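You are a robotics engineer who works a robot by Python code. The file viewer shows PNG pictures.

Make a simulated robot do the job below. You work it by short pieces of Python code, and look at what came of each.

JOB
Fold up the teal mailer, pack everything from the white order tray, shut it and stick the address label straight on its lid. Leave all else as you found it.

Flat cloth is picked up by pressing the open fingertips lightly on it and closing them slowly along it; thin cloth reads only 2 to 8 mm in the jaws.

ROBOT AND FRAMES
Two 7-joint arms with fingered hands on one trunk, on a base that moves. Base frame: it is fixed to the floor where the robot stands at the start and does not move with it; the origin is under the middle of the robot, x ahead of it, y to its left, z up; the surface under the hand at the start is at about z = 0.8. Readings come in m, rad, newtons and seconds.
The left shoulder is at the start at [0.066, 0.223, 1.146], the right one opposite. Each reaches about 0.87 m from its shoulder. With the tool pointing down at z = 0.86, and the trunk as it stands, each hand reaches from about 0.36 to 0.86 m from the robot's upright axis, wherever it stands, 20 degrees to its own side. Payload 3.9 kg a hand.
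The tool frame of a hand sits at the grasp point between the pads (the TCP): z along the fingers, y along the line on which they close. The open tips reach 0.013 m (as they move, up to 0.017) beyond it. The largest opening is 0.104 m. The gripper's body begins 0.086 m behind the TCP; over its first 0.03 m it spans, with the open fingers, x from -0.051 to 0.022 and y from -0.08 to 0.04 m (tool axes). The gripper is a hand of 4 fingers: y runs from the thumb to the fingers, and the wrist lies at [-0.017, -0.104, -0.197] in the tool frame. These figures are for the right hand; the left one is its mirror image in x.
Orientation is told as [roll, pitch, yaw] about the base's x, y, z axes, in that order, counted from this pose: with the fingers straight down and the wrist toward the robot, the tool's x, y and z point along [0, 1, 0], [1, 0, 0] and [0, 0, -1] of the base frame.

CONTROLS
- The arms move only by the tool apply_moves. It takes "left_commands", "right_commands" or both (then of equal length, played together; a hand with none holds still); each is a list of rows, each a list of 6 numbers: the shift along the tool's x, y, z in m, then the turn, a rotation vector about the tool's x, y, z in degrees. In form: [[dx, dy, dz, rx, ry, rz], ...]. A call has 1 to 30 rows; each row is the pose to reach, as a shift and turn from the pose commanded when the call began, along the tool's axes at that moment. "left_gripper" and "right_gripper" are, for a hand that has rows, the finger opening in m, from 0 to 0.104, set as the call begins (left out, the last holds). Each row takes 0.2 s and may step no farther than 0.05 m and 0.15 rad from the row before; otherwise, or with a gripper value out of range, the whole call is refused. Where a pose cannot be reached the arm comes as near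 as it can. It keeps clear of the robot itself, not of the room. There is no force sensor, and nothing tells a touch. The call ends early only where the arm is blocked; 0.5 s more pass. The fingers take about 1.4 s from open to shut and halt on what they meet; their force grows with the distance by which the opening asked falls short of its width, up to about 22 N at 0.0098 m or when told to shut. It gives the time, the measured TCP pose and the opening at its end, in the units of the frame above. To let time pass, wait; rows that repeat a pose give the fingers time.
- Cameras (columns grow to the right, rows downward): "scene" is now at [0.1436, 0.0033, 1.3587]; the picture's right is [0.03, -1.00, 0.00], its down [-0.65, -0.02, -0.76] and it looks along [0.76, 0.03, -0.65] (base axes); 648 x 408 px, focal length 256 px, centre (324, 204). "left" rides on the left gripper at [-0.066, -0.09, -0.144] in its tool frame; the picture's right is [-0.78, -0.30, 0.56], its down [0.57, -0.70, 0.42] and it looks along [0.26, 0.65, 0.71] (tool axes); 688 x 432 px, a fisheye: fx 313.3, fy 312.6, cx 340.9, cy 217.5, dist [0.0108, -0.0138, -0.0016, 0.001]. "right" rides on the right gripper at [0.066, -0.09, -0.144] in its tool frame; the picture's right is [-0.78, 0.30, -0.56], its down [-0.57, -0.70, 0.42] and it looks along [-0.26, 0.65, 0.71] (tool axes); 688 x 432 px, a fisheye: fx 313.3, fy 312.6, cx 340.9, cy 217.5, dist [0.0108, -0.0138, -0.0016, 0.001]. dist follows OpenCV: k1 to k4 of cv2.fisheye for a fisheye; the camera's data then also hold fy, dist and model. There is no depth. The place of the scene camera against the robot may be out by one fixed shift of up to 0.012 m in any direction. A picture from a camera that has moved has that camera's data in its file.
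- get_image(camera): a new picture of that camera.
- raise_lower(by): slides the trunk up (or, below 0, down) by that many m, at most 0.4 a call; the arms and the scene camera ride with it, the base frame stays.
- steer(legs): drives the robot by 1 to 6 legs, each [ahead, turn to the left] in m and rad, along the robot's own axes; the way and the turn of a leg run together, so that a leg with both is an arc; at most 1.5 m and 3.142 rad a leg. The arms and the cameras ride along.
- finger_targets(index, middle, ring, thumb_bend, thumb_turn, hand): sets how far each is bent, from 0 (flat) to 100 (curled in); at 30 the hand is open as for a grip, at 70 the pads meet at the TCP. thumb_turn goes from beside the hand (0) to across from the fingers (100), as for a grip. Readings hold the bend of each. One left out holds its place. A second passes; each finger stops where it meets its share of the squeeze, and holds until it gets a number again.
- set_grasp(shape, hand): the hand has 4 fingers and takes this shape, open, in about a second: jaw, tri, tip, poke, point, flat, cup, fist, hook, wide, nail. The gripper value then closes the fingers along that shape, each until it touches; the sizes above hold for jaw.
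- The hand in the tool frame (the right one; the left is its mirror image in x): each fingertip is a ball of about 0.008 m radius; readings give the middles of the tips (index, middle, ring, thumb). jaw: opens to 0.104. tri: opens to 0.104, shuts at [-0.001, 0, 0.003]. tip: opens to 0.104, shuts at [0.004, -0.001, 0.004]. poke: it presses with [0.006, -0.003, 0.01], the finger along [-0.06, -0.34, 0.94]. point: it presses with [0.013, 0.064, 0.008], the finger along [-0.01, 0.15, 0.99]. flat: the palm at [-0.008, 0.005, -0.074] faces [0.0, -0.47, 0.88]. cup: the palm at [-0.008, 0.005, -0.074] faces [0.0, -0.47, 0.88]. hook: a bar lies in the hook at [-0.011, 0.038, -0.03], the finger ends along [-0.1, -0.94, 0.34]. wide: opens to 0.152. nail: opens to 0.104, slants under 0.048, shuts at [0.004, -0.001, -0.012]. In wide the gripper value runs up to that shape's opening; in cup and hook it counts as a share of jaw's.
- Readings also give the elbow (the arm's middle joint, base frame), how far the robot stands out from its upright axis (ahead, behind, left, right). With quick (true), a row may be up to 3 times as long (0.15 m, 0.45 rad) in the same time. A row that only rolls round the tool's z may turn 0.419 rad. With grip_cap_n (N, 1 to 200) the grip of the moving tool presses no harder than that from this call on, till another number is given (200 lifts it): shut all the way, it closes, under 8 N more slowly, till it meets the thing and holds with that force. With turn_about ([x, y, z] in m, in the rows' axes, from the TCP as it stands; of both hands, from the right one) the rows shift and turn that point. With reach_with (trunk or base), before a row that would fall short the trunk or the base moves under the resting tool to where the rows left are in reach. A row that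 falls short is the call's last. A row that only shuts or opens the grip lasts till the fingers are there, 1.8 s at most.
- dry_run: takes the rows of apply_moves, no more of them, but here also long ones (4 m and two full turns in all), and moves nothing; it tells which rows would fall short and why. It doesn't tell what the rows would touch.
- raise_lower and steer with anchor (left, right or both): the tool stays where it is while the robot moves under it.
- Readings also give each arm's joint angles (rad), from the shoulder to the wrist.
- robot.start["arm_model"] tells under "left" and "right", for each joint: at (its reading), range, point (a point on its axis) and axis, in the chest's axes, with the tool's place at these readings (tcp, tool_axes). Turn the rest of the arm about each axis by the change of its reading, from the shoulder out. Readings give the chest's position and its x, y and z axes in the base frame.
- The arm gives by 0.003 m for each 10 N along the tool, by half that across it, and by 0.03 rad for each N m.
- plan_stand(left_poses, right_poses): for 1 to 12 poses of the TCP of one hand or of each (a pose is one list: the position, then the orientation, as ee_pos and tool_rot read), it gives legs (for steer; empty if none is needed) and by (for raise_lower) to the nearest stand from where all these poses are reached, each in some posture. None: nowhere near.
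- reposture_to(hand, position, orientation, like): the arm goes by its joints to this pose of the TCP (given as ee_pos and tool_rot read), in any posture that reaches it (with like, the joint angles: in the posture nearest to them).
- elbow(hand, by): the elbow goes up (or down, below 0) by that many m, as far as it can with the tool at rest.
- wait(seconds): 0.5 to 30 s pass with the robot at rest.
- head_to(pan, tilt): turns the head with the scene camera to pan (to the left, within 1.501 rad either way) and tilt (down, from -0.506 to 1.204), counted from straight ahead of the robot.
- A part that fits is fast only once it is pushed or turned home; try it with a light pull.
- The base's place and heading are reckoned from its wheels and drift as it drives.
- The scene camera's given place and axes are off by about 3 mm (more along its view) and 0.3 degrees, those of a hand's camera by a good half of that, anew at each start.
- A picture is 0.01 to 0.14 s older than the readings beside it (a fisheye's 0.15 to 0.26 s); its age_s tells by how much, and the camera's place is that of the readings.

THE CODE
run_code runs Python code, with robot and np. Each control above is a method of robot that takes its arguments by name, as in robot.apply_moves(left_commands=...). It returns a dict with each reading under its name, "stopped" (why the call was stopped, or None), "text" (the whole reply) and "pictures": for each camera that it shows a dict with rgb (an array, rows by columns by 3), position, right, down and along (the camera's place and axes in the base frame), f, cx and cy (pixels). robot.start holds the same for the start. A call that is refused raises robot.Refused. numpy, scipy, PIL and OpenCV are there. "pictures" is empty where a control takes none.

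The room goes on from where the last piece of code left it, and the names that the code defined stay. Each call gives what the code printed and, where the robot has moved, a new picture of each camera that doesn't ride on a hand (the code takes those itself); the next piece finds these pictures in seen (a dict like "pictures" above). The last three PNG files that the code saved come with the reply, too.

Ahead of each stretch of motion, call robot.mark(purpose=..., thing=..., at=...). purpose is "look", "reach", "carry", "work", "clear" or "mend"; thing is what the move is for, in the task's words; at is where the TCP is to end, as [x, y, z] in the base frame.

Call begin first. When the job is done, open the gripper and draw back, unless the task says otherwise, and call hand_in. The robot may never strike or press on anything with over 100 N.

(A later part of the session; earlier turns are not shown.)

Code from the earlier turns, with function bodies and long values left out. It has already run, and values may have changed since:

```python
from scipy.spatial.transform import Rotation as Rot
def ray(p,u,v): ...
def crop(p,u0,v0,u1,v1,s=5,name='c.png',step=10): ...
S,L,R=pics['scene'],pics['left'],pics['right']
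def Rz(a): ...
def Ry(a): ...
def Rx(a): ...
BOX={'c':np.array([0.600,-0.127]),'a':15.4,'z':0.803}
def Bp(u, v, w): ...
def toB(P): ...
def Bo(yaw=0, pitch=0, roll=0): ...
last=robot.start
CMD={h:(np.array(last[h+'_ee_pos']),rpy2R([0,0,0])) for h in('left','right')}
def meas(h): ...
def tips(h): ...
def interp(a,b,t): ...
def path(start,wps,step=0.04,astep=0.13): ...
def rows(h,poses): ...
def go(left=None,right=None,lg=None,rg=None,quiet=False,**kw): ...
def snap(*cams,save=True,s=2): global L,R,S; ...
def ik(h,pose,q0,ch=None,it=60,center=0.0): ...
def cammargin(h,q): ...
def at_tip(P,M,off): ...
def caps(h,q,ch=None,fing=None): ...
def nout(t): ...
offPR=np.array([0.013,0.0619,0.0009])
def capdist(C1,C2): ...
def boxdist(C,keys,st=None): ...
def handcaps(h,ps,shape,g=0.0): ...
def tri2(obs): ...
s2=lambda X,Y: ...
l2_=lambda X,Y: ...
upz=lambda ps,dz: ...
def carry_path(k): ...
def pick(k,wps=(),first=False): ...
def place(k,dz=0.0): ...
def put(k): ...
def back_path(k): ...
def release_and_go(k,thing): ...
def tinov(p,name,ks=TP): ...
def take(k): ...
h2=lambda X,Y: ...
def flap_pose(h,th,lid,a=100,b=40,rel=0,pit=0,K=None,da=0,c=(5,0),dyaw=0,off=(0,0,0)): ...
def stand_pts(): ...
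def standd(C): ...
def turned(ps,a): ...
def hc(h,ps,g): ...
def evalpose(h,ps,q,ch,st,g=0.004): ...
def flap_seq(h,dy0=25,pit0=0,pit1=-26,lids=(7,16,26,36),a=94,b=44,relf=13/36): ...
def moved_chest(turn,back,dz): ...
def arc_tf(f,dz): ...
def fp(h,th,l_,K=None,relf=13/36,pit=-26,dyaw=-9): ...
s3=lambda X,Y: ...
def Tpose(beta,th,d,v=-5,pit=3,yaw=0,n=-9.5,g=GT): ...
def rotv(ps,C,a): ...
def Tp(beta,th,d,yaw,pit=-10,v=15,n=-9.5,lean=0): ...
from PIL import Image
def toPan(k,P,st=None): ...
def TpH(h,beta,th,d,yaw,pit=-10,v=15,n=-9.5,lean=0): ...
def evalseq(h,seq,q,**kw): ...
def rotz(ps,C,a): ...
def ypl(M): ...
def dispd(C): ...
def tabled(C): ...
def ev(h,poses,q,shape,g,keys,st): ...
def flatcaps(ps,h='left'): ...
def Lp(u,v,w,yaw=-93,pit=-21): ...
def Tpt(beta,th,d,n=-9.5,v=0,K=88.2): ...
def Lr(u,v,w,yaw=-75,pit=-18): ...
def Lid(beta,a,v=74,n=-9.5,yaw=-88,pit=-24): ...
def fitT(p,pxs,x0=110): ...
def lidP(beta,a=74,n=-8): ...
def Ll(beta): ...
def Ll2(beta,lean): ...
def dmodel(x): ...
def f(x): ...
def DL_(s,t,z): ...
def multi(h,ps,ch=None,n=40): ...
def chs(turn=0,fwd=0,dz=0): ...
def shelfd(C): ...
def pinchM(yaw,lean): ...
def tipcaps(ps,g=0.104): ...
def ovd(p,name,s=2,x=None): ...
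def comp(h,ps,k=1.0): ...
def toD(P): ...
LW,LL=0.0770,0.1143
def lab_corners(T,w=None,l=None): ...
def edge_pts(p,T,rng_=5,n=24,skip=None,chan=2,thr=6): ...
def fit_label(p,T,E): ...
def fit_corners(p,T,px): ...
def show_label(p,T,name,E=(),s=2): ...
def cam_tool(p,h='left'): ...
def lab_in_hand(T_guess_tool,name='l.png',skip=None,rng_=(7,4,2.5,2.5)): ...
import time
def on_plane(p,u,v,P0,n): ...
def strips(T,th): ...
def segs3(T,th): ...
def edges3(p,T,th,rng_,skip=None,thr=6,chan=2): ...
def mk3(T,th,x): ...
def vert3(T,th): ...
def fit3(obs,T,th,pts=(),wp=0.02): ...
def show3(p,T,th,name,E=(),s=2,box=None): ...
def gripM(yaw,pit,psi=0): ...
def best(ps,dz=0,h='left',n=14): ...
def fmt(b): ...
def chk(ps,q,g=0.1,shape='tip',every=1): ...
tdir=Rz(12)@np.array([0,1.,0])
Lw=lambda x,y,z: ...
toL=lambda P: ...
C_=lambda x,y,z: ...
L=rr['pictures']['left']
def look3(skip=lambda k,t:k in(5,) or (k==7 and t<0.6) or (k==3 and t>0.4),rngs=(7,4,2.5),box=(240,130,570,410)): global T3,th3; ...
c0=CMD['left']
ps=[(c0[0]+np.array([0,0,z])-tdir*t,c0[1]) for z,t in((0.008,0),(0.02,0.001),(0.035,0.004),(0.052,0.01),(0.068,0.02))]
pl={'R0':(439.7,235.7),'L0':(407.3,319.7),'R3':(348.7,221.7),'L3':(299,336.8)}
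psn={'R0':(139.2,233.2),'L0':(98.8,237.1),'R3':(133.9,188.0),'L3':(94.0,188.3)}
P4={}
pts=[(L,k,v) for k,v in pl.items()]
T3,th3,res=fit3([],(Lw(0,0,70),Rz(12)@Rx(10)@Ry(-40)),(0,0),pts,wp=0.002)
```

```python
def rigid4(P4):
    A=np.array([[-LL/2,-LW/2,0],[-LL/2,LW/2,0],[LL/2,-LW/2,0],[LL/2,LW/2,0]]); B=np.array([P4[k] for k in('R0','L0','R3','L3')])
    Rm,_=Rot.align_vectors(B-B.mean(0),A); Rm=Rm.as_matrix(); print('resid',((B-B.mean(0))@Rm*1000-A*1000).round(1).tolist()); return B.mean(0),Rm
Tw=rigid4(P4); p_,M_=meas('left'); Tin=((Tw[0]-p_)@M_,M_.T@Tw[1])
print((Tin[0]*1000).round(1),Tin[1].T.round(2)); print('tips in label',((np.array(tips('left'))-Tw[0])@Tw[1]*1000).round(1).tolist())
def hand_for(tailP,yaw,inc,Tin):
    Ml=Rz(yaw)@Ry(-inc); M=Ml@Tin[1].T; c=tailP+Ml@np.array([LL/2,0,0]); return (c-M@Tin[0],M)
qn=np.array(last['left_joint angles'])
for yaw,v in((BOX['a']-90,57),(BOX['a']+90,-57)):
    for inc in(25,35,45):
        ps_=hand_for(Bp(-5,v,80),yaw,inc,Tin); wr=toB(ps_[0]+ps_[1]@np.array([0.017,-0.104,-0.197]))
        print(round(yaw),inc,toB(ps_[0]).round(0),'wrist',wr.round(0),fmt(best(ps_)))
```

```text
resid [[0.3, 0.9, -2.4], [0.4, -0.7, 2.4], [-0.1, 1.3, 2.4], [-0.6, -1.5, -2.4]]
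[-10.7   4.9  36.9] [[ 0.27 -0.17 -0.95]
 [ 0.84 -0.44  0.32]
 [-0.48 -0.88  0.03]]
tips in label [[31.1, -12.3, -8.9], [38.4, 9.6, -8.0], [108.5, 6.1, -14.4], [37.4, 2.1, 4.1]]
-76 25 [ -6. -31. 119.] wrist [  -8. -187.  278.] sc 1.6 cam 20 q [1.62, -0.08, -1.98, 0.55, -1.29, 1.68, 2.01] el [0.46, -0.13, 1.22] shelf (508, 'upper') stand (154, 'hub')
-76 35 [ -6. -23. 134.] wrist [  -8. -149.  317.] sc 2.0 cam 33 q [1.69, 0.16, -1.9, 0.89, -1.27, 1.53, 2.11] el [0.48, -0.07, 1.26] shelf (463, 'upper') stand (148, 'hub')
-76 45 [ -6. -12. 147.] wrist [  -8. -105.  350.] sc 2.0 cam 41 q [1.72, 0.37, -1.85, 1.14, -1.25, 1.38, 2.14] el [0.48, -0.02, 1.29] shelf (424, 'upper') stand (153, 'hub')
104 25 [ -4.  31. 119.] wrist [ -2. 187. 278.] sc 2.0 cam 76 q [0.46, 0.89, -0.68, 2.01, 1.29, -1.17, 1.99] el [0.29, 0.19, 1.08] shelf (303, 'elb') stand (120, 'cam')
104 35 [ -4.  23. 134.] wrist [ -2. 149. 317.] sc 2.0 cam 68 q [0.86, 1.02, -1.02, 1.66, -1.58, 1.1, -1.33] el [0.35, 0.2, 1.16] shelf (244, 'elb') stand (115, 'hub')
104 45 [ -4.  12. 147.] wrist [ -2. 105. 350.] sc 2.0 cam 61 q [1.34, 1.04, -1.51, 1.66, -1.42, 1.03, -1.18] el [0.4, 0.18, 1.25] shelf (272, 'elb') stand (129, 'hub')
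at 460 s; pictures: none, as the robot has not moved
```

```python
YL=BOX['a']-90
hov=hand_for(Bp(-5,57,100),YL,42,Tin)
c0=CMD['left']
m1=(c0[0]+np.array([0.0,-0.06,0.03]),interp(c0,hov,0.12)[1])
m2=(np.array([0.59,0.02,1.01]),interp(c0,hov,0.6)[1])
psL=path(c0,[m1+(0.025,),m2,hov],step=0.04,astep=0.12)
qR0=np.array(last['right_joint angles']); cR=CMD['right']
def rtip(u,v,w,yaw,pit): return at_tip(Bp(u,v,w),Bo(yaw,pit),offPR)
waitR=rtip(-115,-120,125,55,-8)
psR=path(cR,[rtip(10,-130,165,70,-5),waitR],step=0.04,astep=0.12)
print(len(psL),len(psR))
def labcaps(ps_,Tin):
    c=lab_corners((ps_[0]+ps_[1]@Tin[0],ps_[1]@Tin[1])); return {f'lab{k}':(toB(c[k]),toB(c[(k+1)%4]),3) for k in range(4)}
def both(psL,psR,qL,qR,every=1,lab=True,g=0):
    n=max(len(psL),len(psR))
    for i in range(n):
        l=psL[min(i,len(psL)-1)]; r_=psR[min(i,len(psR)-1)]
        qL,eL,_=ik('left',l,qL); qR,eR,_=ik('right',r_,qR)
        A={**caps('left',qL),**handcaps('left',l,'jaw',g)}; B={**caps('right',qR),**handcaps('right',r_,'point')}
        A2={**A,**(labcaps(l,Tin) if lab else {})}
        if i%every==0 or i==n-1: print(i,toB(l[0]).round(0),round(eL,3),round(eR,3),'cam',round(cammargin('left',qL)),round(cammargin('right',qR)),'LR',capdist(A,B),'st',standd(A2),'sh',shelfd(A2)[0],'di',dispd(A2)[0],'box',boxdist(A2,['lid']),boxdist(B,['lid'])[:2],qL.round(1),qR.round(1))
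    return qL,qR
qL,qR=both(psL,psR,np.array(last['left_joint angles']),qR0)
lay=hand_for(Bp(-5,57,76),YL,42,Tin); lay=(Bp(-6,-33,100),lay[1])
psR2=path(waitR,[rtip(-95,-10,120,35,-12),rtip(-5,40,110,25,-12),rtip(-5,40,84,25,-12)],step=0.04)
both([lay],psR2,qL,qR,lab=False)
print(robot.dry_run(left_commands=rows('left',psL))['text']); print(robot.dry_run(right_commands=rows('right',psR+psR2))['text'])
```

```text
18 7
0 [ 63. 435. 177.] 0.0 0.0 cam 85 41 LR (393, 'cam', 'pI') st (49, 'wrist') sh 135 di 17 box (293, 'palmI', 'lid') (86, 'dI') [ 1.7  1.2 -2.2  1.  -1.2  1.4  2.9] [ 1.4  1.1 -1.7  1.4 -0.6  0.8  1.8]
1 [ 58. 416. 187.] 0.0 0.0 cam 84 42 LR (401, 'cam', 'pI') st (48, 'wrist') sh 149 di 34 box (275, 'palmI', 'lid') (84, 'dI') [ 1.7  1.2 -2.2  1.1 -1.2  1.4  2.9] [ 1.3  1.2 -1.7  1.5 -0.6  0.8  1.8]
2 [ 53. 396. 197.] 0.0 0.0 cam 83 43 LR (410, 'cam', 'pI') st (48, 'palmR') sh 164 di 49 box (258, 'palmI', 'lid') (82, 'dI') [ 1.7  1.2 -2.2  1.2 -1.3  1.4  2.9] [ 1.3  1.3 -1.7  1.6 -0.6  0.8  1.7]
3 [ 46. 372. 198.] 0.0 0.0 cam 82 54 LR (394, 'cam', 'pI') st (43, 'palmR') sh 188 di 58 box (231, 'palmI', 'lid') (72, 'dI') [ 1.8  1.2 -2.1  1.2 -1.3  1.4  2.9] [ 1.2  1.4 -1.7  1.8 -0.6  0.6  1.8]
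4 [ 40. 347. 199.] 0.0 0.0 cam 81 63 LR (381, 'cam', 'pI') st (53, 'palmR') sh 213 di 67 box (207, 'palmI', 'lid') (62, 'dI') [ 1.8  1.2 -2.1  1.3 -1.3  1.4  2.8] [ 1.2  1.5 -1.7  1.9 -0.7  0.5  1.8]
5 [ 33. 323. 201.] 0.0 0.0 cam 80 68 LR (371, 'cam', 'pI') st (65, 'palmR') sh 236 di 75 box (185, 'palmI', 'lid') (52, 'dI') [ 1.8  1.1 -2.1  1.4 -1.3  1.4  2.8] [ 1.1  1.6 -1.7  2.1 -0.7  0.4  1.8]
6 [ 27. 299. 202.] 0.0 0.0 cam 78 67 LR (364, 'cam', 'pI') st (77, 'palmR') sh 257 di 86 box (167, 'palmI', 'lid') (54, 'dI') [ 1.8  1.1 -2.1  1.4 -1.3  1.4  2.8] [ 1.1  1.7 -1.7  2.2 -0.7  0.2  1.8]
7 [ 21. 274. 203.] 0.0 0.0 cam 77 67 LR (345, 'palmI', 'dI') st (90, 'palmR') sh 277 di 99 box (153, 'palmI', 'lid') (54, 'dI') [ 1.8  1.1 -2.1  1.4 -1.3  1.4  2.7] [ 1.1  1.7 -1.7  2.2 -0.7  0.2  1.8]
8 [ 14. 250. 204.] 0.0 0.0 cam 75 67 LR (316, 'palmI', 'dI') st (104, 'palmR') sh 295 di 116 box (138, 'pI', 'lid') (54, 'dI') [ 1.8  1.  -2.1  1.5 -1.3  1.4  2.7] [ 1.1  1.7 -1.7  2.2 -0.7  0.2  1.8]
9 [  8. 226. 205.] 0.0 0.0 cam 73 67 LR (289, 'palmI', 'dI') st (118, 'palmR') sh 313 di 134 box (127, 'pI', 'lid') (54, 'dI') [ 1.8  1.  -2.   1.5 -1.3  1.4  2.7] [ 1.1  1.7 -1.7  2.2 -0.7  0.2  1.8]
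10 [  1. 201. 207.] 0.0 0.0 cam 70 67 LR (262, 'palmI', 'dI') st (132, 'palmR') sh 333 di 155 box (119, 'pI', 'lid') (54, 'dI') [ 1.8  0.9 -2.   1.5 -1.3  1.4  2.6] [ 1.1  1.7 -1.7  2.2 -0.7  0.2  1.8]
11 [  0. 170. 200.] 0.0 0.0 cam 68 67 LR (231, 'palmI', 'dI') st (142, 'palmR') sh 355 di 179 box (106, 'pR', 'lid') (54, 'dI') [ 1.8  0.9 -2.   1.5 -1.3  1.4  2.6] [ 1.1  1.7 -1.7  2.2 -0.7  0.2  1.8]
12 [ -1. 139. 194.] 0.0 0.0 cam 64 67 LR (201, 'palmI', 'dI') st (146, 'hub') sh 371 di 206 box (88, 'lab3', 'lid') (54, 'dI') [ 1.8  0.8 -2.   1.4 -1.3  1.4  2.5] [ 1.1  1.7 -1.7  2.2 -0.7  0.2  1.8]
13 [ -2. 108. 188.] 0.0 0.0 cam 61 67 LR (172, 'palmI', 'dI') st (147, 'hub') sh 381 di 235 box (66, 'lab3', 'lid') (54, 'dI') [ 1.8  0.7 -1.9  1.4 -1.2  1.4  2.5] [ 1.1  1.7 -1.7  2.2 -0.7  0.2  1.8]
14 [ -3.  77. 182.] 0.0 0.0 cam 56 67 LR (144, 'palmI', 'dI') st (150, 'hub') sh 392 di 266 box (46, 'lab0', 'lid') (54, 'dI') [ 1.8  0.6 -1.9  1.3 -1.2  1.4  2.4] [ 1.1  1.7 -1.7  2.2 -0.7  0.2  1.8]
15 [ -4.  47. 175.] 0.0 0.0 cam 51 67 LR (117, 'palmI', 'dI') st (153, 'hub') sh 405 di 298 box (34, 'lab0', 'lid') (54, 'dI') [ 1.8  0.5 -1.9  1.3 -1.2  1.4  2.3] [ 1.1  1.7 -1.7  2.2 -0.7  0.2  1.8]
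16 [ -5.  16. 169.] 0.0 0.0 cam 45 67 LR (92, 'palmI', 'dI') st (156, 'hub') sh 420 di 331 box (28, 'lab0', 'lid') (54, 'dI') [ 1.8  0.4 -1.9  1.2 -1.2  1.4  2.2] [ 1.1  1.7 -1.7  2.2 -0.7  0.2  1.8]
17 [ -6. -15. 163.] 0.0 0.0 cam 38 67 LR (69, 'palmI', 'pI') st (160, 'hub') sh 438 di 365 box (22, 'lab0', 'lid') (54, 'dI') [ 1.8  0.3 -1.9  1.1 -1.2  1.4  2.1] [ 1.1  1.7 -1.7  2.2 -0.7  0.2  1.8]
0 [ -6. -33. 100.] 0.0 0.0 cam 38 81 LR (34, 'palmI', 'dI') st (138, 'hub') sh 450 di 408 box (4, 'dR', 'lid') (50, 'dI') [ 1.7  0.2 -1.9  0.9 -1.3  1.4  2.1] [ 1.3  1.6 -1.9  2.2 -0.9  0.1  2.1]
1 [ -6. -33. 100.] 0.0 0.0 cam 38 92 LR (37, 'palmI', 'dI') st (138, 'hub') sh 450 di 408 box (4, 'dR', 'lid') (46, 'dI') [ 1.7  0.2 -1.9  0.9 -1.3  1.4  2.1] [ 1.7  1.4 -2.5  2.2 -1.  -0.2  2.4]
2 [ -6. -33. 100.] 0.0 0.0 cam 38 88 LR (38, 'palmI', 'pR') st (138, 'hub') sh 450 di 408 box (4, 'dR', 'lid') (43, 'dI') [ 1.7  0.2 -1.9  0.9 -1.3  1.4  2.1] [ 1.8  1.3 -2.6  2.3 -0.7 -0.5  2.3]
3 [ -6. -33. 100.] 0.0 0.0 cam 38 88 LR (41, 'palmI', 'pR') st (138, 'hub') sh 450 di 408 box (4, 'dR', 'lid') (40, 'dI') [ 1.7  0.2 -1.9  0.9 -1.3  1.4  2.1] [ 1.8  1.1 -2.6  2.4 -0.6 -0.7  2.3]
4 [ -6. -33. 100.] 0.0 0.0 cam 38 88 LR (25, 'palmI', 'palmR') st (138, 'hub') sh 450 di 408 box (4, 'dR', 'lid') (33, 'dI') [ 1.7  0.2 -1.9  0.9 -1.3  1.4  2.1] [ 1.8  1.  -2.5  2.3 -0.4 -0.7  2.3]
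5 [ -6. -33. 100.] 0.0 0.0 cam 38 89 LR (19, 't1', 'palmR') st (138, 'hub') sh 450 di 408 box (4, 'dR', 'lid') (29, 'dI') [ 1.7  0.2 -1.9  0.9 -1.3  1.4  2.1] [ 1.8  0.9 -2.4  2.2 -0.3 -0.8  2.3]
6 [ -6. -33. 100.] 0.0 0.0 cam 38 89 LR (8, 't1', 'palmR') st (138, 'hub') sh 450 di 408 box (4, 'dR', 'lid') (26, 'dI') [ 1.7  0.2 -1.9  0.9 -1.3  1.4  2.1] [ 1.8  0.8 -2.4  2.2 -0.1 -0.8  2.3]
7 [ -6. -33. 100.] 0.0 0.0 cam 38 90 LR (6, 't1', 'palmR') st (138, 'hub') sh 450 di 408 box (4, 'dR', 'lid') (0, 'dI') [ 1.7  0.2 -1.9  0.9 -1.3  1.4  2.1] [ 1.7  0.7 -2.4  2.1 -0.2 -0.8  2.4]
every row is in reach
left fingertips at the last pose, as now bent (base frame): [[0.624, -0.193, 0.956], [0.646, -0.192, 0.961], [0.657, -0.247, 1.005], [0.637, -0.185, 0.97]]
every row is in reach
right fingertips at the last pose, as now bent (base frame): [[0.623, -0.138, 0.887], [0.577, -0.207, 0.927], [0.585, -0.224, 0.932], [0.591, -0.157, 0.906]]
at 460 s; pictures: scene
```

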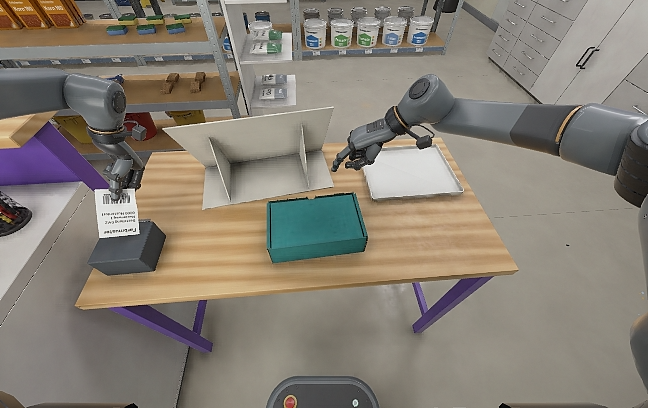

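```python
waitR=rtip(-135,-95,125,45,-12)
psR=path(cR,[rtip(0,-130,165,68,-5),waitR],step=0.035,astep=0.12)
qL,qR=both(psL,psR,np.array(last['left_joint angles']),qR0,every=4)
psR2=path(waitR,[rtip(-105,15,118,15,-18),rtip(-10,44,106,3,-20),rtip(-10,44,84,3,-20)],step=0.04)
both([lay],psR2,qL,qR,lab=False)
print(len(psR),robot.dry_run(right_commands=rows('right',psR+psR2))['text'])
```

```text
0 [ 63. 435. 177.] 0.0 0.0 cam 85 41 LR (387, 'cam', 'pI') st (49, 'wrist') sh 135 di 17 box (293, 'palmI', 'lid') (87, 'dI') [ 1.7  1.2 -2.2  1.  -1.2  1.4  2.9] [ 1.4  1.1 -1.7  1.4 -0.6  0.8  1.8]
4 [ 40. 347. 199.] 0.0 0.0 cam 81 61 LR (369, 'cam', 'pI') st (53, 'palmR') sh 213 di 67 box (207, 'palmI', 'lid') (73, 'dI') [ 1.8  1.2 -2.1  1.3 -1.3  1.4  2.8] [ 1.2  1.5 -1.7  1.8 -0.7  0.6  1.8]
8 [ 14. 250. 204.] 0.0 0.0 cam 75 74 LR (305, 'palmI', 'dI') st (104, 'palmR') sh 295 di 116 box (138, 'pI', 'lid') (68, 'dI') [ 1.8  1.  -2.1  1.5 -1.3  1.4  2.7] [ 1.   1.7 -1.8  2.3 -0.8 -0.   1.9]
12 [ -1. 139. 194.] 0.0 0.0 cam 64 74 LR (193, 'palmI', 'dI') st (146, 'hub') sh 371 di 206 box (88, 'lab3', 'lid') (68, 'dI') [ 1.8  0.8 -2.   1.4 -1.3  1.4  2.5] [ 1.   1.7 -1.8  2.3 -0.8 -0.   1.9]
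16 [ -5.  16. 169.] 0.0 0.0 cam 45 74 LR (96, 'palmI', 'dI') st (156, 'hub') sh 420 di 331 box (28, 'lab0', 'lid') (68, 'dI') [ 1.8  0.4 -1.9  1.2 -1.2  1.4  2.2] [ 1.   1.7 -1.8  2.3 -0.8 -0.   1.9]
17 [ -6. -15. 163.] 0.0 0.0 cam 38 74 LR (79, 'palmI', 'pI') st (160, 'hub') sh 438 di 365 box (22, 'lab0', 'lid') (68, 'dI') [ 1.8  0.3 -1.9  1.1 -1.2  1.4  2.1] [ 1.   1.7 -1.8  2.3 -0.8 -0.   1.9]
0 [ -6. -33. 100.] 0.0 0.0 cam 38 71 LR (55, 'palmI', 'dI') st (138, 'hub') sh 450 di 408 box (4, 'dR', 'lid') (62, 'dI') [ 1.7  0.2 -1.9  0.9 -1.3  1.4  2.1] [ 1.2  1.6 -2.1  2.4 -0.7 -0.3  1.9]
1 [ -6. -33. 100.] 0.0 0.0 cam 38 70 LR (59, 'palmI', 'dI') st (138, 'hub') sh 450 di 408 box (4, 'dR', 'lid') (56, 'dI') [ 1.7  0.2 -1.9  0.9 -1.3  1.4  2.1] [ 1.2  1.5 -2.2  2.5 -0.6 -0.6  1.9]
2 [ -6. -33. 100.] 0.0 0.0 cam 38 71 LR (66, 'pI', 'dI') st (138, 'hub') sh 450 di 408 box (4, 'dR', 'lid') (51, 'dI') [ 1.7  0.2 -1.9  0.9 -1.3  1.4  2.1] [ 1.2  1.3 -2.1  2.5 -0.5 -0.8  1.9]
3 [ -6. -33. 100.] 0.0 0.0 cam 38 72 LR (74, 'dI', 'dI') st (138, 'hub') sh 450 di 408 box (4, 'dR', 'lid') (47, 'dI') [ 1.7  0.2 -1.9  0.9 -1.3  1.4  2.1] [ 1.2  1.1 -2.1  2.5 -0.4 -1.1  1.9]
4 [ -6. -33. 100.] 0.0 0.0 cam 38 74 LR (82, 'dI', 'dI') st (138, 'hub') sh 450 di 408 box (4, 'dR', 'lid') (43, 'dI') [ 1.7  0.2 -1.9  0.9 -1.3  1.4  2.1] [ 1.1  1.  -2.1  2.4 -0.4 -1.3  1.9]
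5 [ -6. -33. 100.] 0.0 0.0 cam 38 74 LR (62, 'dI', 'dI') st (138, 'hub') sh 450 di 408 box (4, 'dR', 'lid') (30, 'dI') [ 1.7  0.2 -1.9  0.9 -1.3  1.4  2.1] [ 1.1  0.9 -2.   2.4 -0.3 -1.4  2. ]
6 [ -6. -33. 100.] 0.0 0.0 cam 38 75 LR (51, 'dI', 'dI') st (138, 'hub') sh 450 di 408 box (4, 'dR', 'lid') (26, 'dI') [ 1.7  0.2 -1.9  0.9 -1.3  1.4  2.1] [ 1.1  0.8 -1.9  2.3 -0.2 -1.4  2. ]
7 [ -6. -33. 100.] 0.0 0.0 cam 38 76 LR (44, 'dI', 'pR') st (138, 'hub') sh 450 di 408 box (4, 'dR', 'lid') (22, 'dI') [ 1.7  0.2 -1.9  0.9 -1.3  1.4  2.1] [ 1.1  0.7 -1.9  2.1 -0.1 -1.4  2. ]
8 [ -6. -33. 100.] 0.0 0.0 cam 38 77 LR (36, 'dI', 'pR') st (138, 'hub') sh 450 di 408 box (4, 'dR', 'lid') (2, 'dI') [ 1.7  0.2 -1.9  0.9 -1.3  1.4  2.1] [ 1.1  0.7 -1.9  2.1 -0.1 -1.4  2. ]
9 every row is in reach
right fingertips at the last pose, as now bent (base frame): [[0.617, -0.135, 0.887], [0.544, -0.183, 0.916], [0.545, -0.203, 0.92], [0.578, -0.142, 0.9]]
at 460 s; pictures: scene
```

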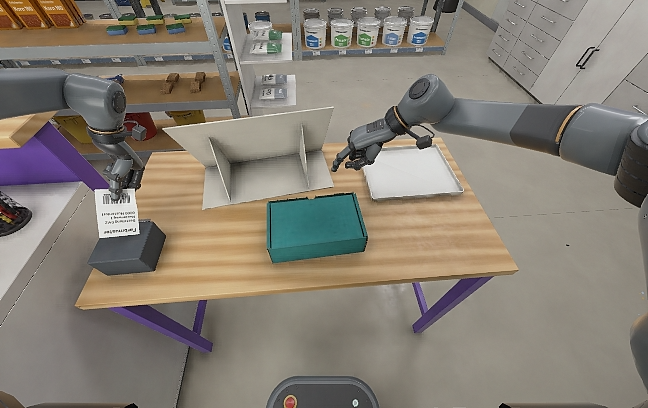

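```python
hov=hand_for(Bp(-5,57,104),YL,42,Tin)
m2=(np.array([0.59,0.02,1.015]),interp(c0,hov,0.6)[1])
psL=path(c0,[m1+(0.025,),m2,hov],step=0.04,astep=0.12)
psL=psL[:-1]+[interp(psL[-2],psL[-1],0.65),psL[-1]]
waitR=rtip(-122,-100,125,48,-8)
psR=path(cR,[rtip(0,-130,165,68,-5),waitR],step=0.028,astep=0.1)
robot.mark(purpose='carry',thing='address label',at=hov[0].round(3).tolist())
r=go(left=psL,right=psR)
time.sleep(0.4); snap('left','scene','right',save=False)
Image.fromarray(L['rgb']).resize((1376,864),Image.LANCZOS).save('l.png'); Image.fromarray(R['rgb']).resize((1376,864),Image.LANCZOS).save('r.png')
crop(S,245,140,405,280,7,'a.png')
```

```text
left tcpB [ -6.6 -14.2 167.5] errB [-1.   1.2  0.7] aerr [-0.7 -0.1 -0. ] gap 0.0004 tri bend [67.0, 71.0, 100.0, 71.0, 100.0]
   tipsB [[-18.4, -13.4, 157.1], [3.5, -18.3, 162.7], [0.1, -74.1, 205.6], [-3.1, -10.3, 171.2]] q [1.763, 0.358, -1.843, 1.122, -1.23, 1.445, 2.136]
right tcpB [-152.3 -153.6  114.3] errB [ 1.1  0.8 -3. ] aerr [0.1 0.3 0.1] gap 0.0961 point bend [30.0, 100.0, 100.0, 99.0, 87.0]
   tipsB [[-120.2, -98.5, 123.6], [-153.7, -172.5, 168.9], [-141.7, -187.1, 173.5], [-147.7, -122.6, 144.1]] q [1.3, 1.681, -1.984, 2.248, -1.079, 0.098, 2.292]
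at 465 s; pictures: scene, l.png, r.png, a.png
```

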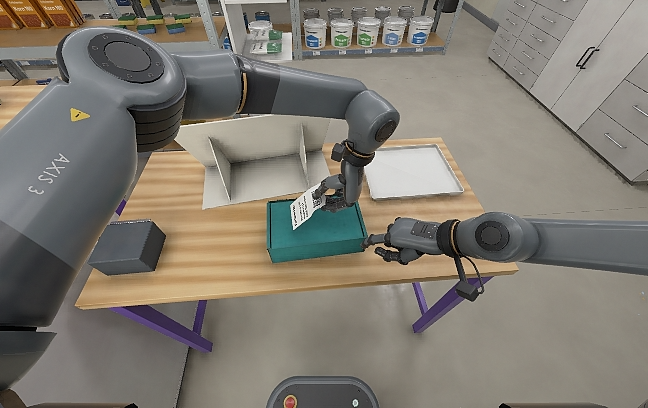

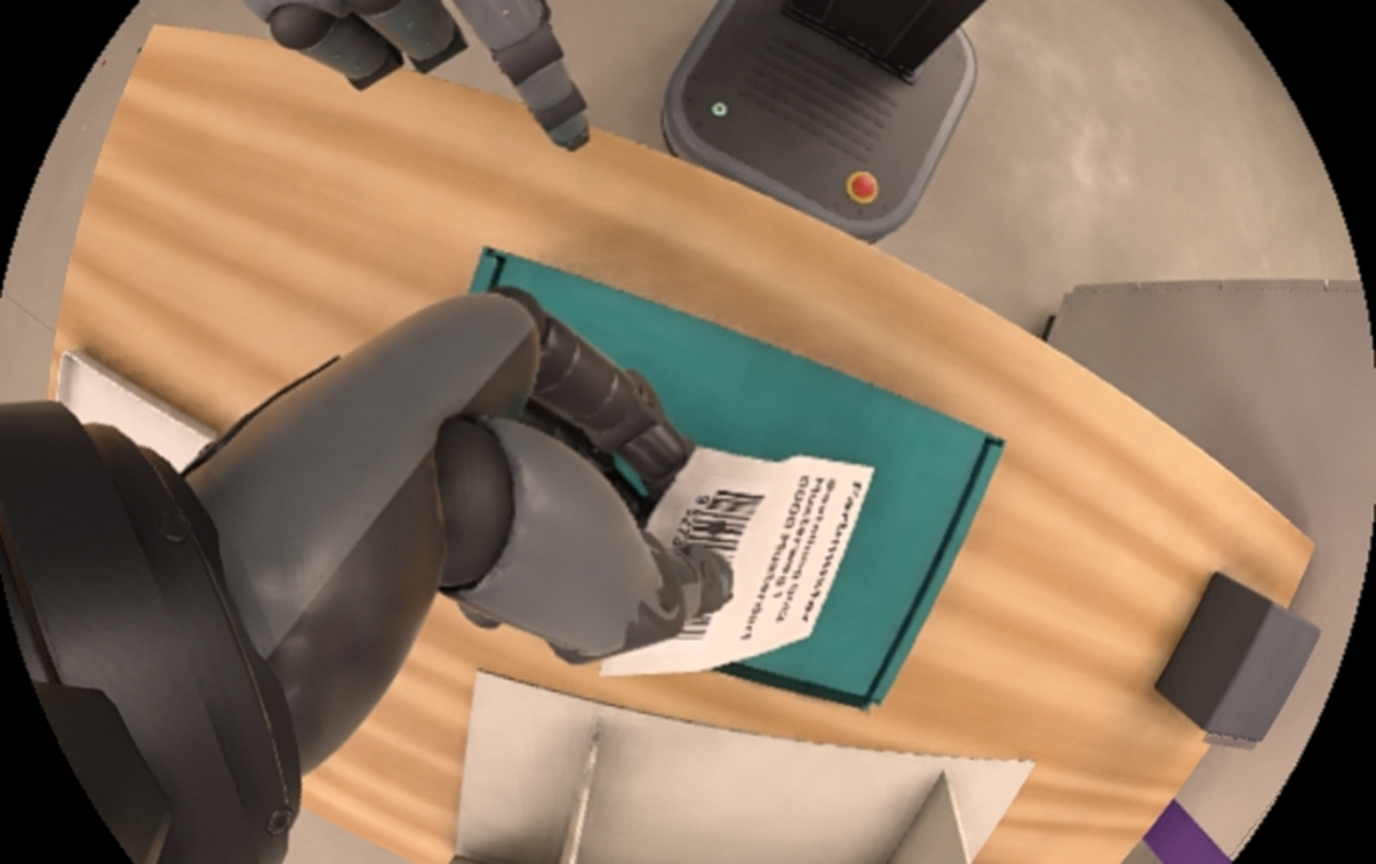

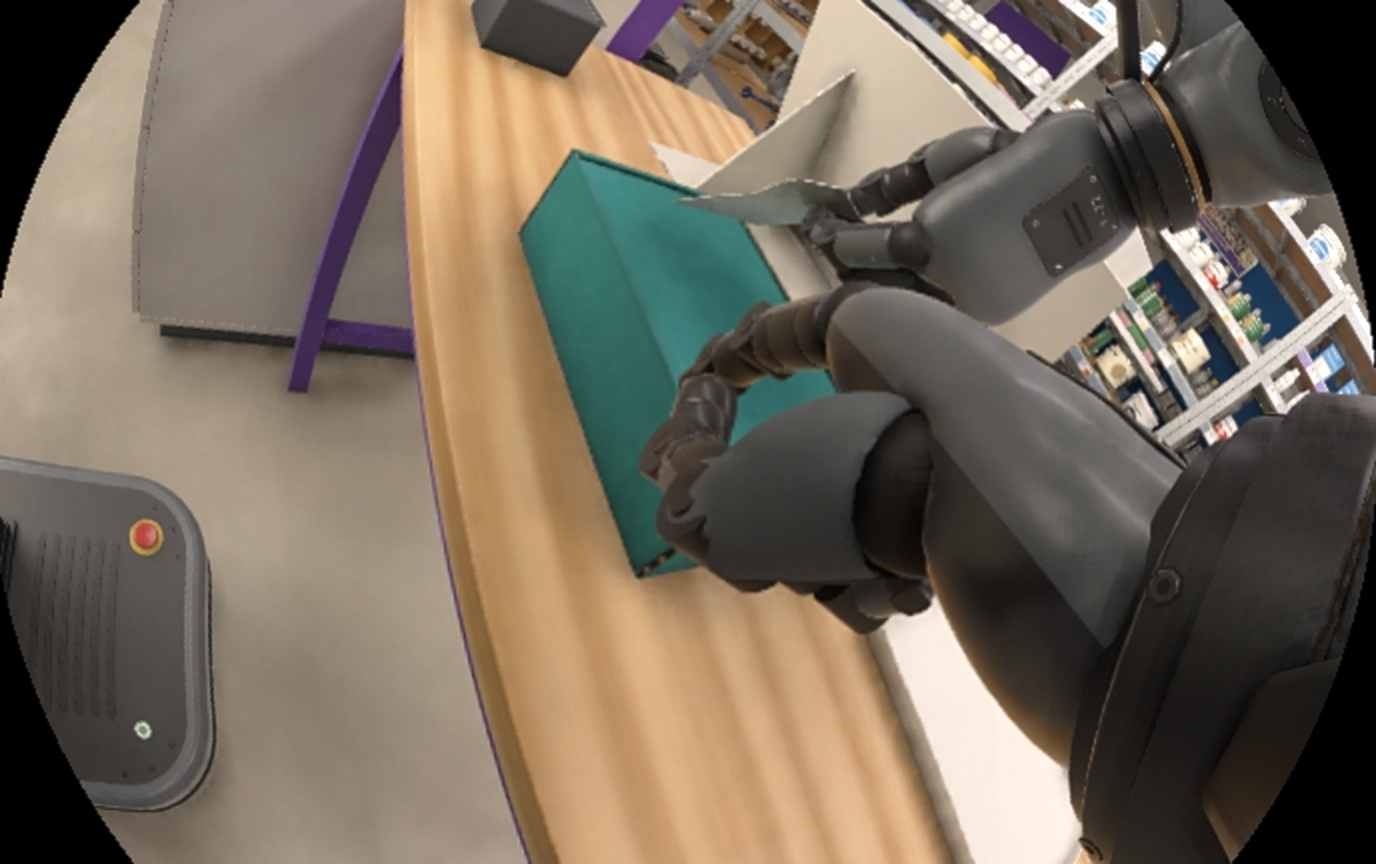

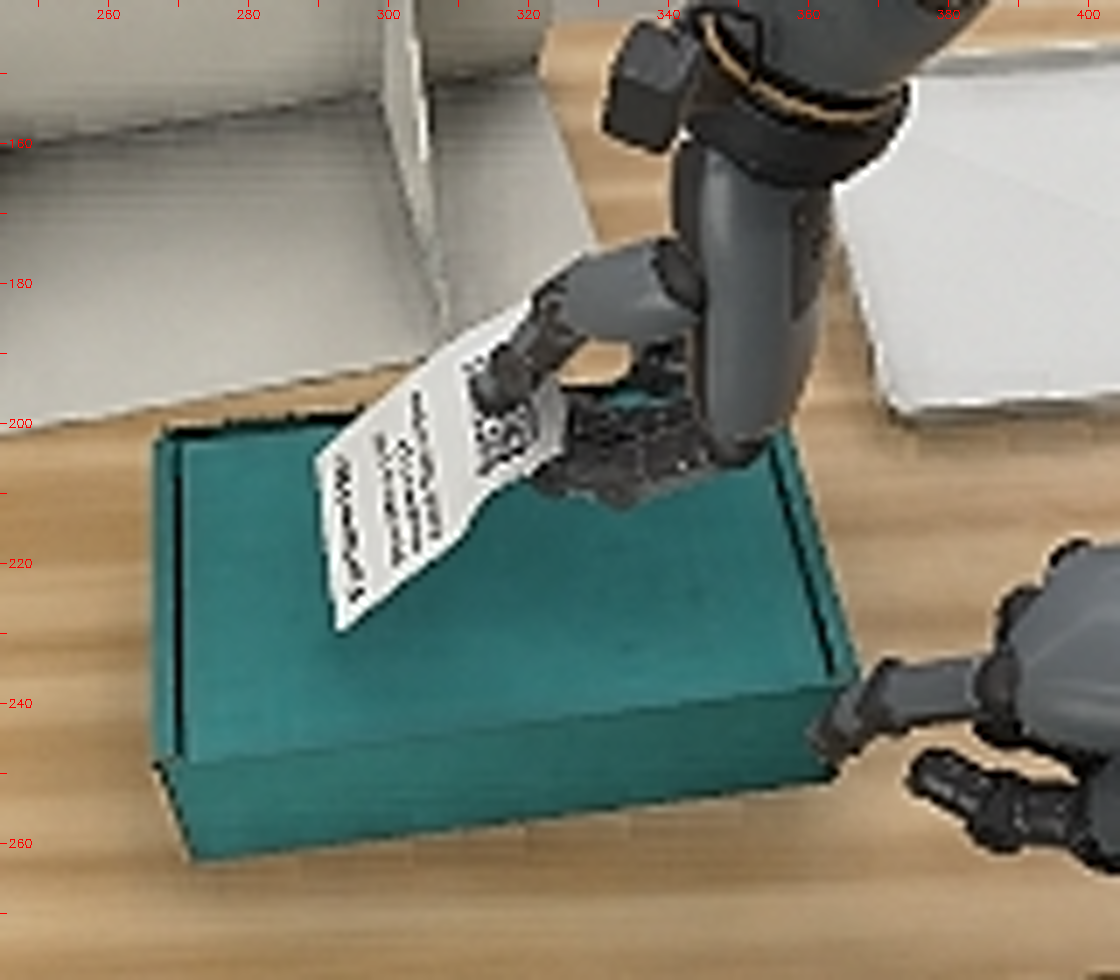

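```python
crop(L,380,195,520,370,7,'l.png'); crop(R,320,70,440,130,10,'r.png'); crop(S,280,175,335,240,16,'a.png')
```

```text
at 465 s; pictures: l.png, r.png, a.png
```

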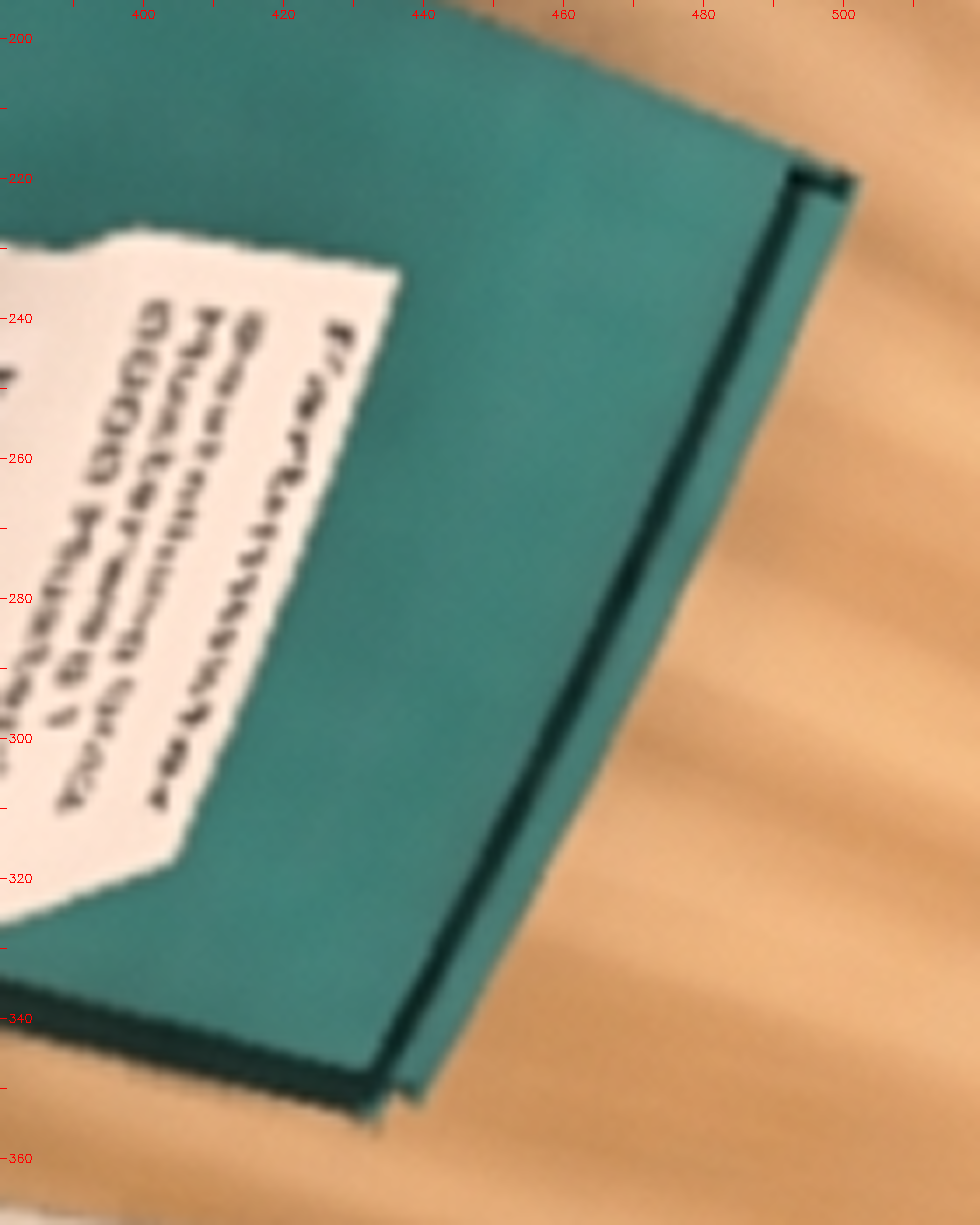

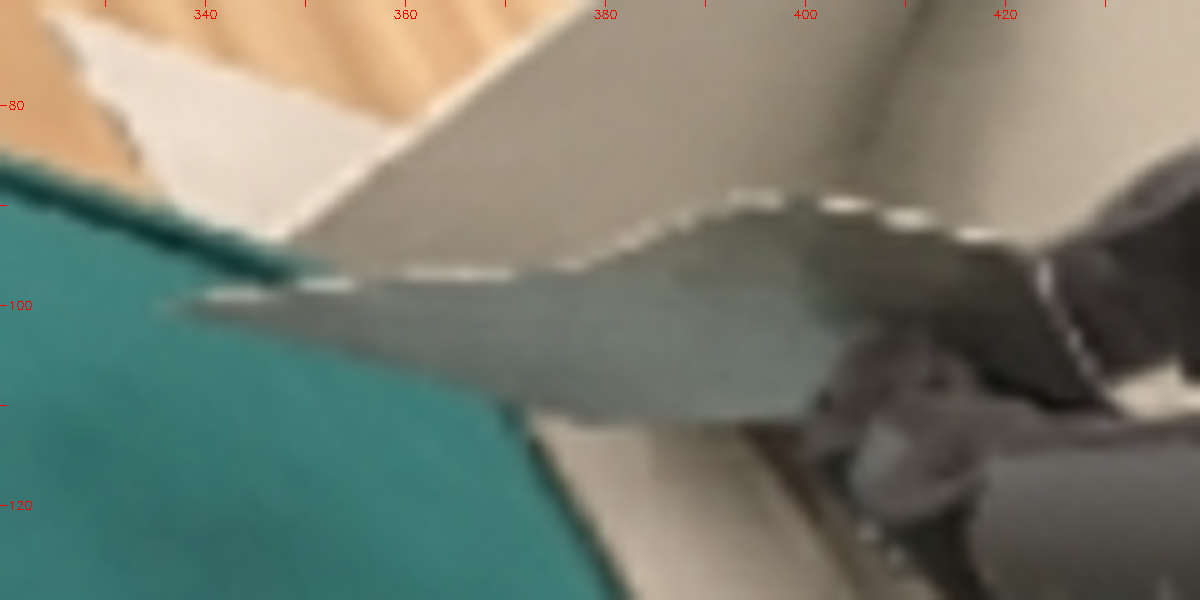

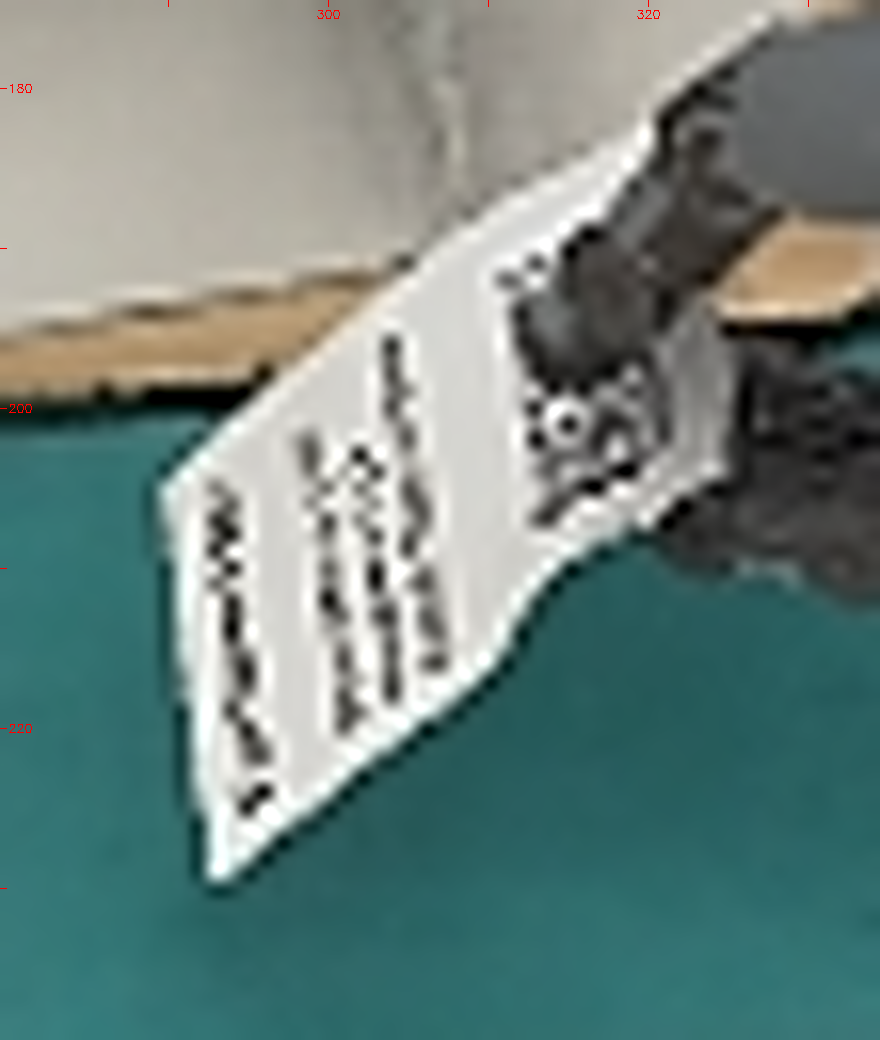

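```python
def trB(*obs):
    X,e=tri2(obs); return toB(X).round(1),[float(x) for x in e]
print('R0',trB((L,(437.1,233.1)),(S,(292.75,230.1))),trB((L,(437.1,233.1)),(S,(292.75,230.1)),(R,(336,100))))
print('L0',trB((L,(404.9,317.5)),(S,(289.4,204.9))),trB((L,(404.9,317.5)),(S,(289.4,204.9)),(R,(375.5,112))))
print('R3',trB((L,(348,222.5)),(S,(325,204))),trB((L,(348,222.5)),(S,(325,204)),(R,(423.5,94.5))))
print('L3',trB((L,(299.5,337)),(S,(320.4,182.1))))
print('lid FL',trB((L,(432.1,347.6)),(S,(270.8,201.9))))
print('lid NL',trB((L,(492,218)),(S,(271.1,248.4))))
print('lid NR',trB((L,(252.5,127.5)),(S,(362.8,236.6))))
z=Bp(0,0,76)[2]
for n,p_,uv in (('L FL',L,(432.1,347.6)),('L NL',L,(492,218)),('L NR',L,(252.5,127.5)),('S FL',S,(270.8,201.9)),('S NL',S,(271.1,248.4)),('S NR',S,(362.8,236.6))):
    o,d=ray(p_,*uv); print(n,toB(o+d*(z-o[2])/d[2]).round(1))
```

```text
R0 (array([-42.5,  58.1,  97.7]), [1.1, 1.1]) (array([-42.1,  57.1,  99.6]), [1.4, 2.0, 2.2])
L0 (array([36.1, 62.2, 98.3]), [0.9, 0.9]) (array([35.5, 62.2, 99.1]), [1.0, 0.8, 0.4])
R3 (array([-41. , -21.4, 184.2]), [1.6, 1.6]) (array([-40.2, -22.4, 184.6]), [1.5, 2.5, 2.6])
L3 (array([ 44.9, -22.3, 162.4]), [1.9, 1.9])
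lid FL (array([ 69.7, 113.2,  77.8]), [1.1, 1.1])
lid NL (array([-71.6, 114.5,  73.6]), [1.0, 1.0])
lid NR (array([ -72.6, -112. ,   80.6]), [2.6, 2.6])
L FL [ 69.5 113.3  76. ]
L NL [-72.  112.1  76. ]
L NR [ -72.5 -116.1   76. ]
S FL [ 72.5 114.1  76. ]
S NL [-72.1 115.   76. ]
S NR [ -70.6 -110.6   76. ]
at 465 s; pictures: none, as the robot has not moved
```

```python
c0=CMD['left']; tailP=Bp(-3.2,59.9,98.6); Q=Rz(-3.4)
def mv(ps,C,Q,newC): return (newC+Q@(ps[0]-C),Q@ps[1])
al=mv(c0,tailP,Q,Bp(-1,57,83))
robot.mark(purpose='carry',thing='address label',at=al[0].round(3).tolist())
r=go(left=[interp(c0,al,0.55),interp(c0,al,0.9),al])
time.sleep(0.4); snap('left','scene','right',save=False)
crop(L,380,195,530,380,7,'l.png'); crop(R,280,60,440,150,8,'r.png'); crop(S,262,175,335,255,14,'a.png')
```

```text
left tcpB [ -8.7 -15.9 152.5] errB [-0.9  2.2  1.3] aerr [-0.5 -0.1  0.1] gap 0.0004 tri bend [67.0, 71.0, 100.0, 71.0, 100.0]
   tipsB [[-20.4, -14.4, 142.1], [1.2, -20.4, 147.7], [-5.4, -76.1, 190.5], [-5.0, -12.2, 156.2]] q [1.745, 0.335, -1.852, 1.124, -1.255, 1.419, 2.108]
at 466 s; pictures: scene, l.png, r.png, a.png
```

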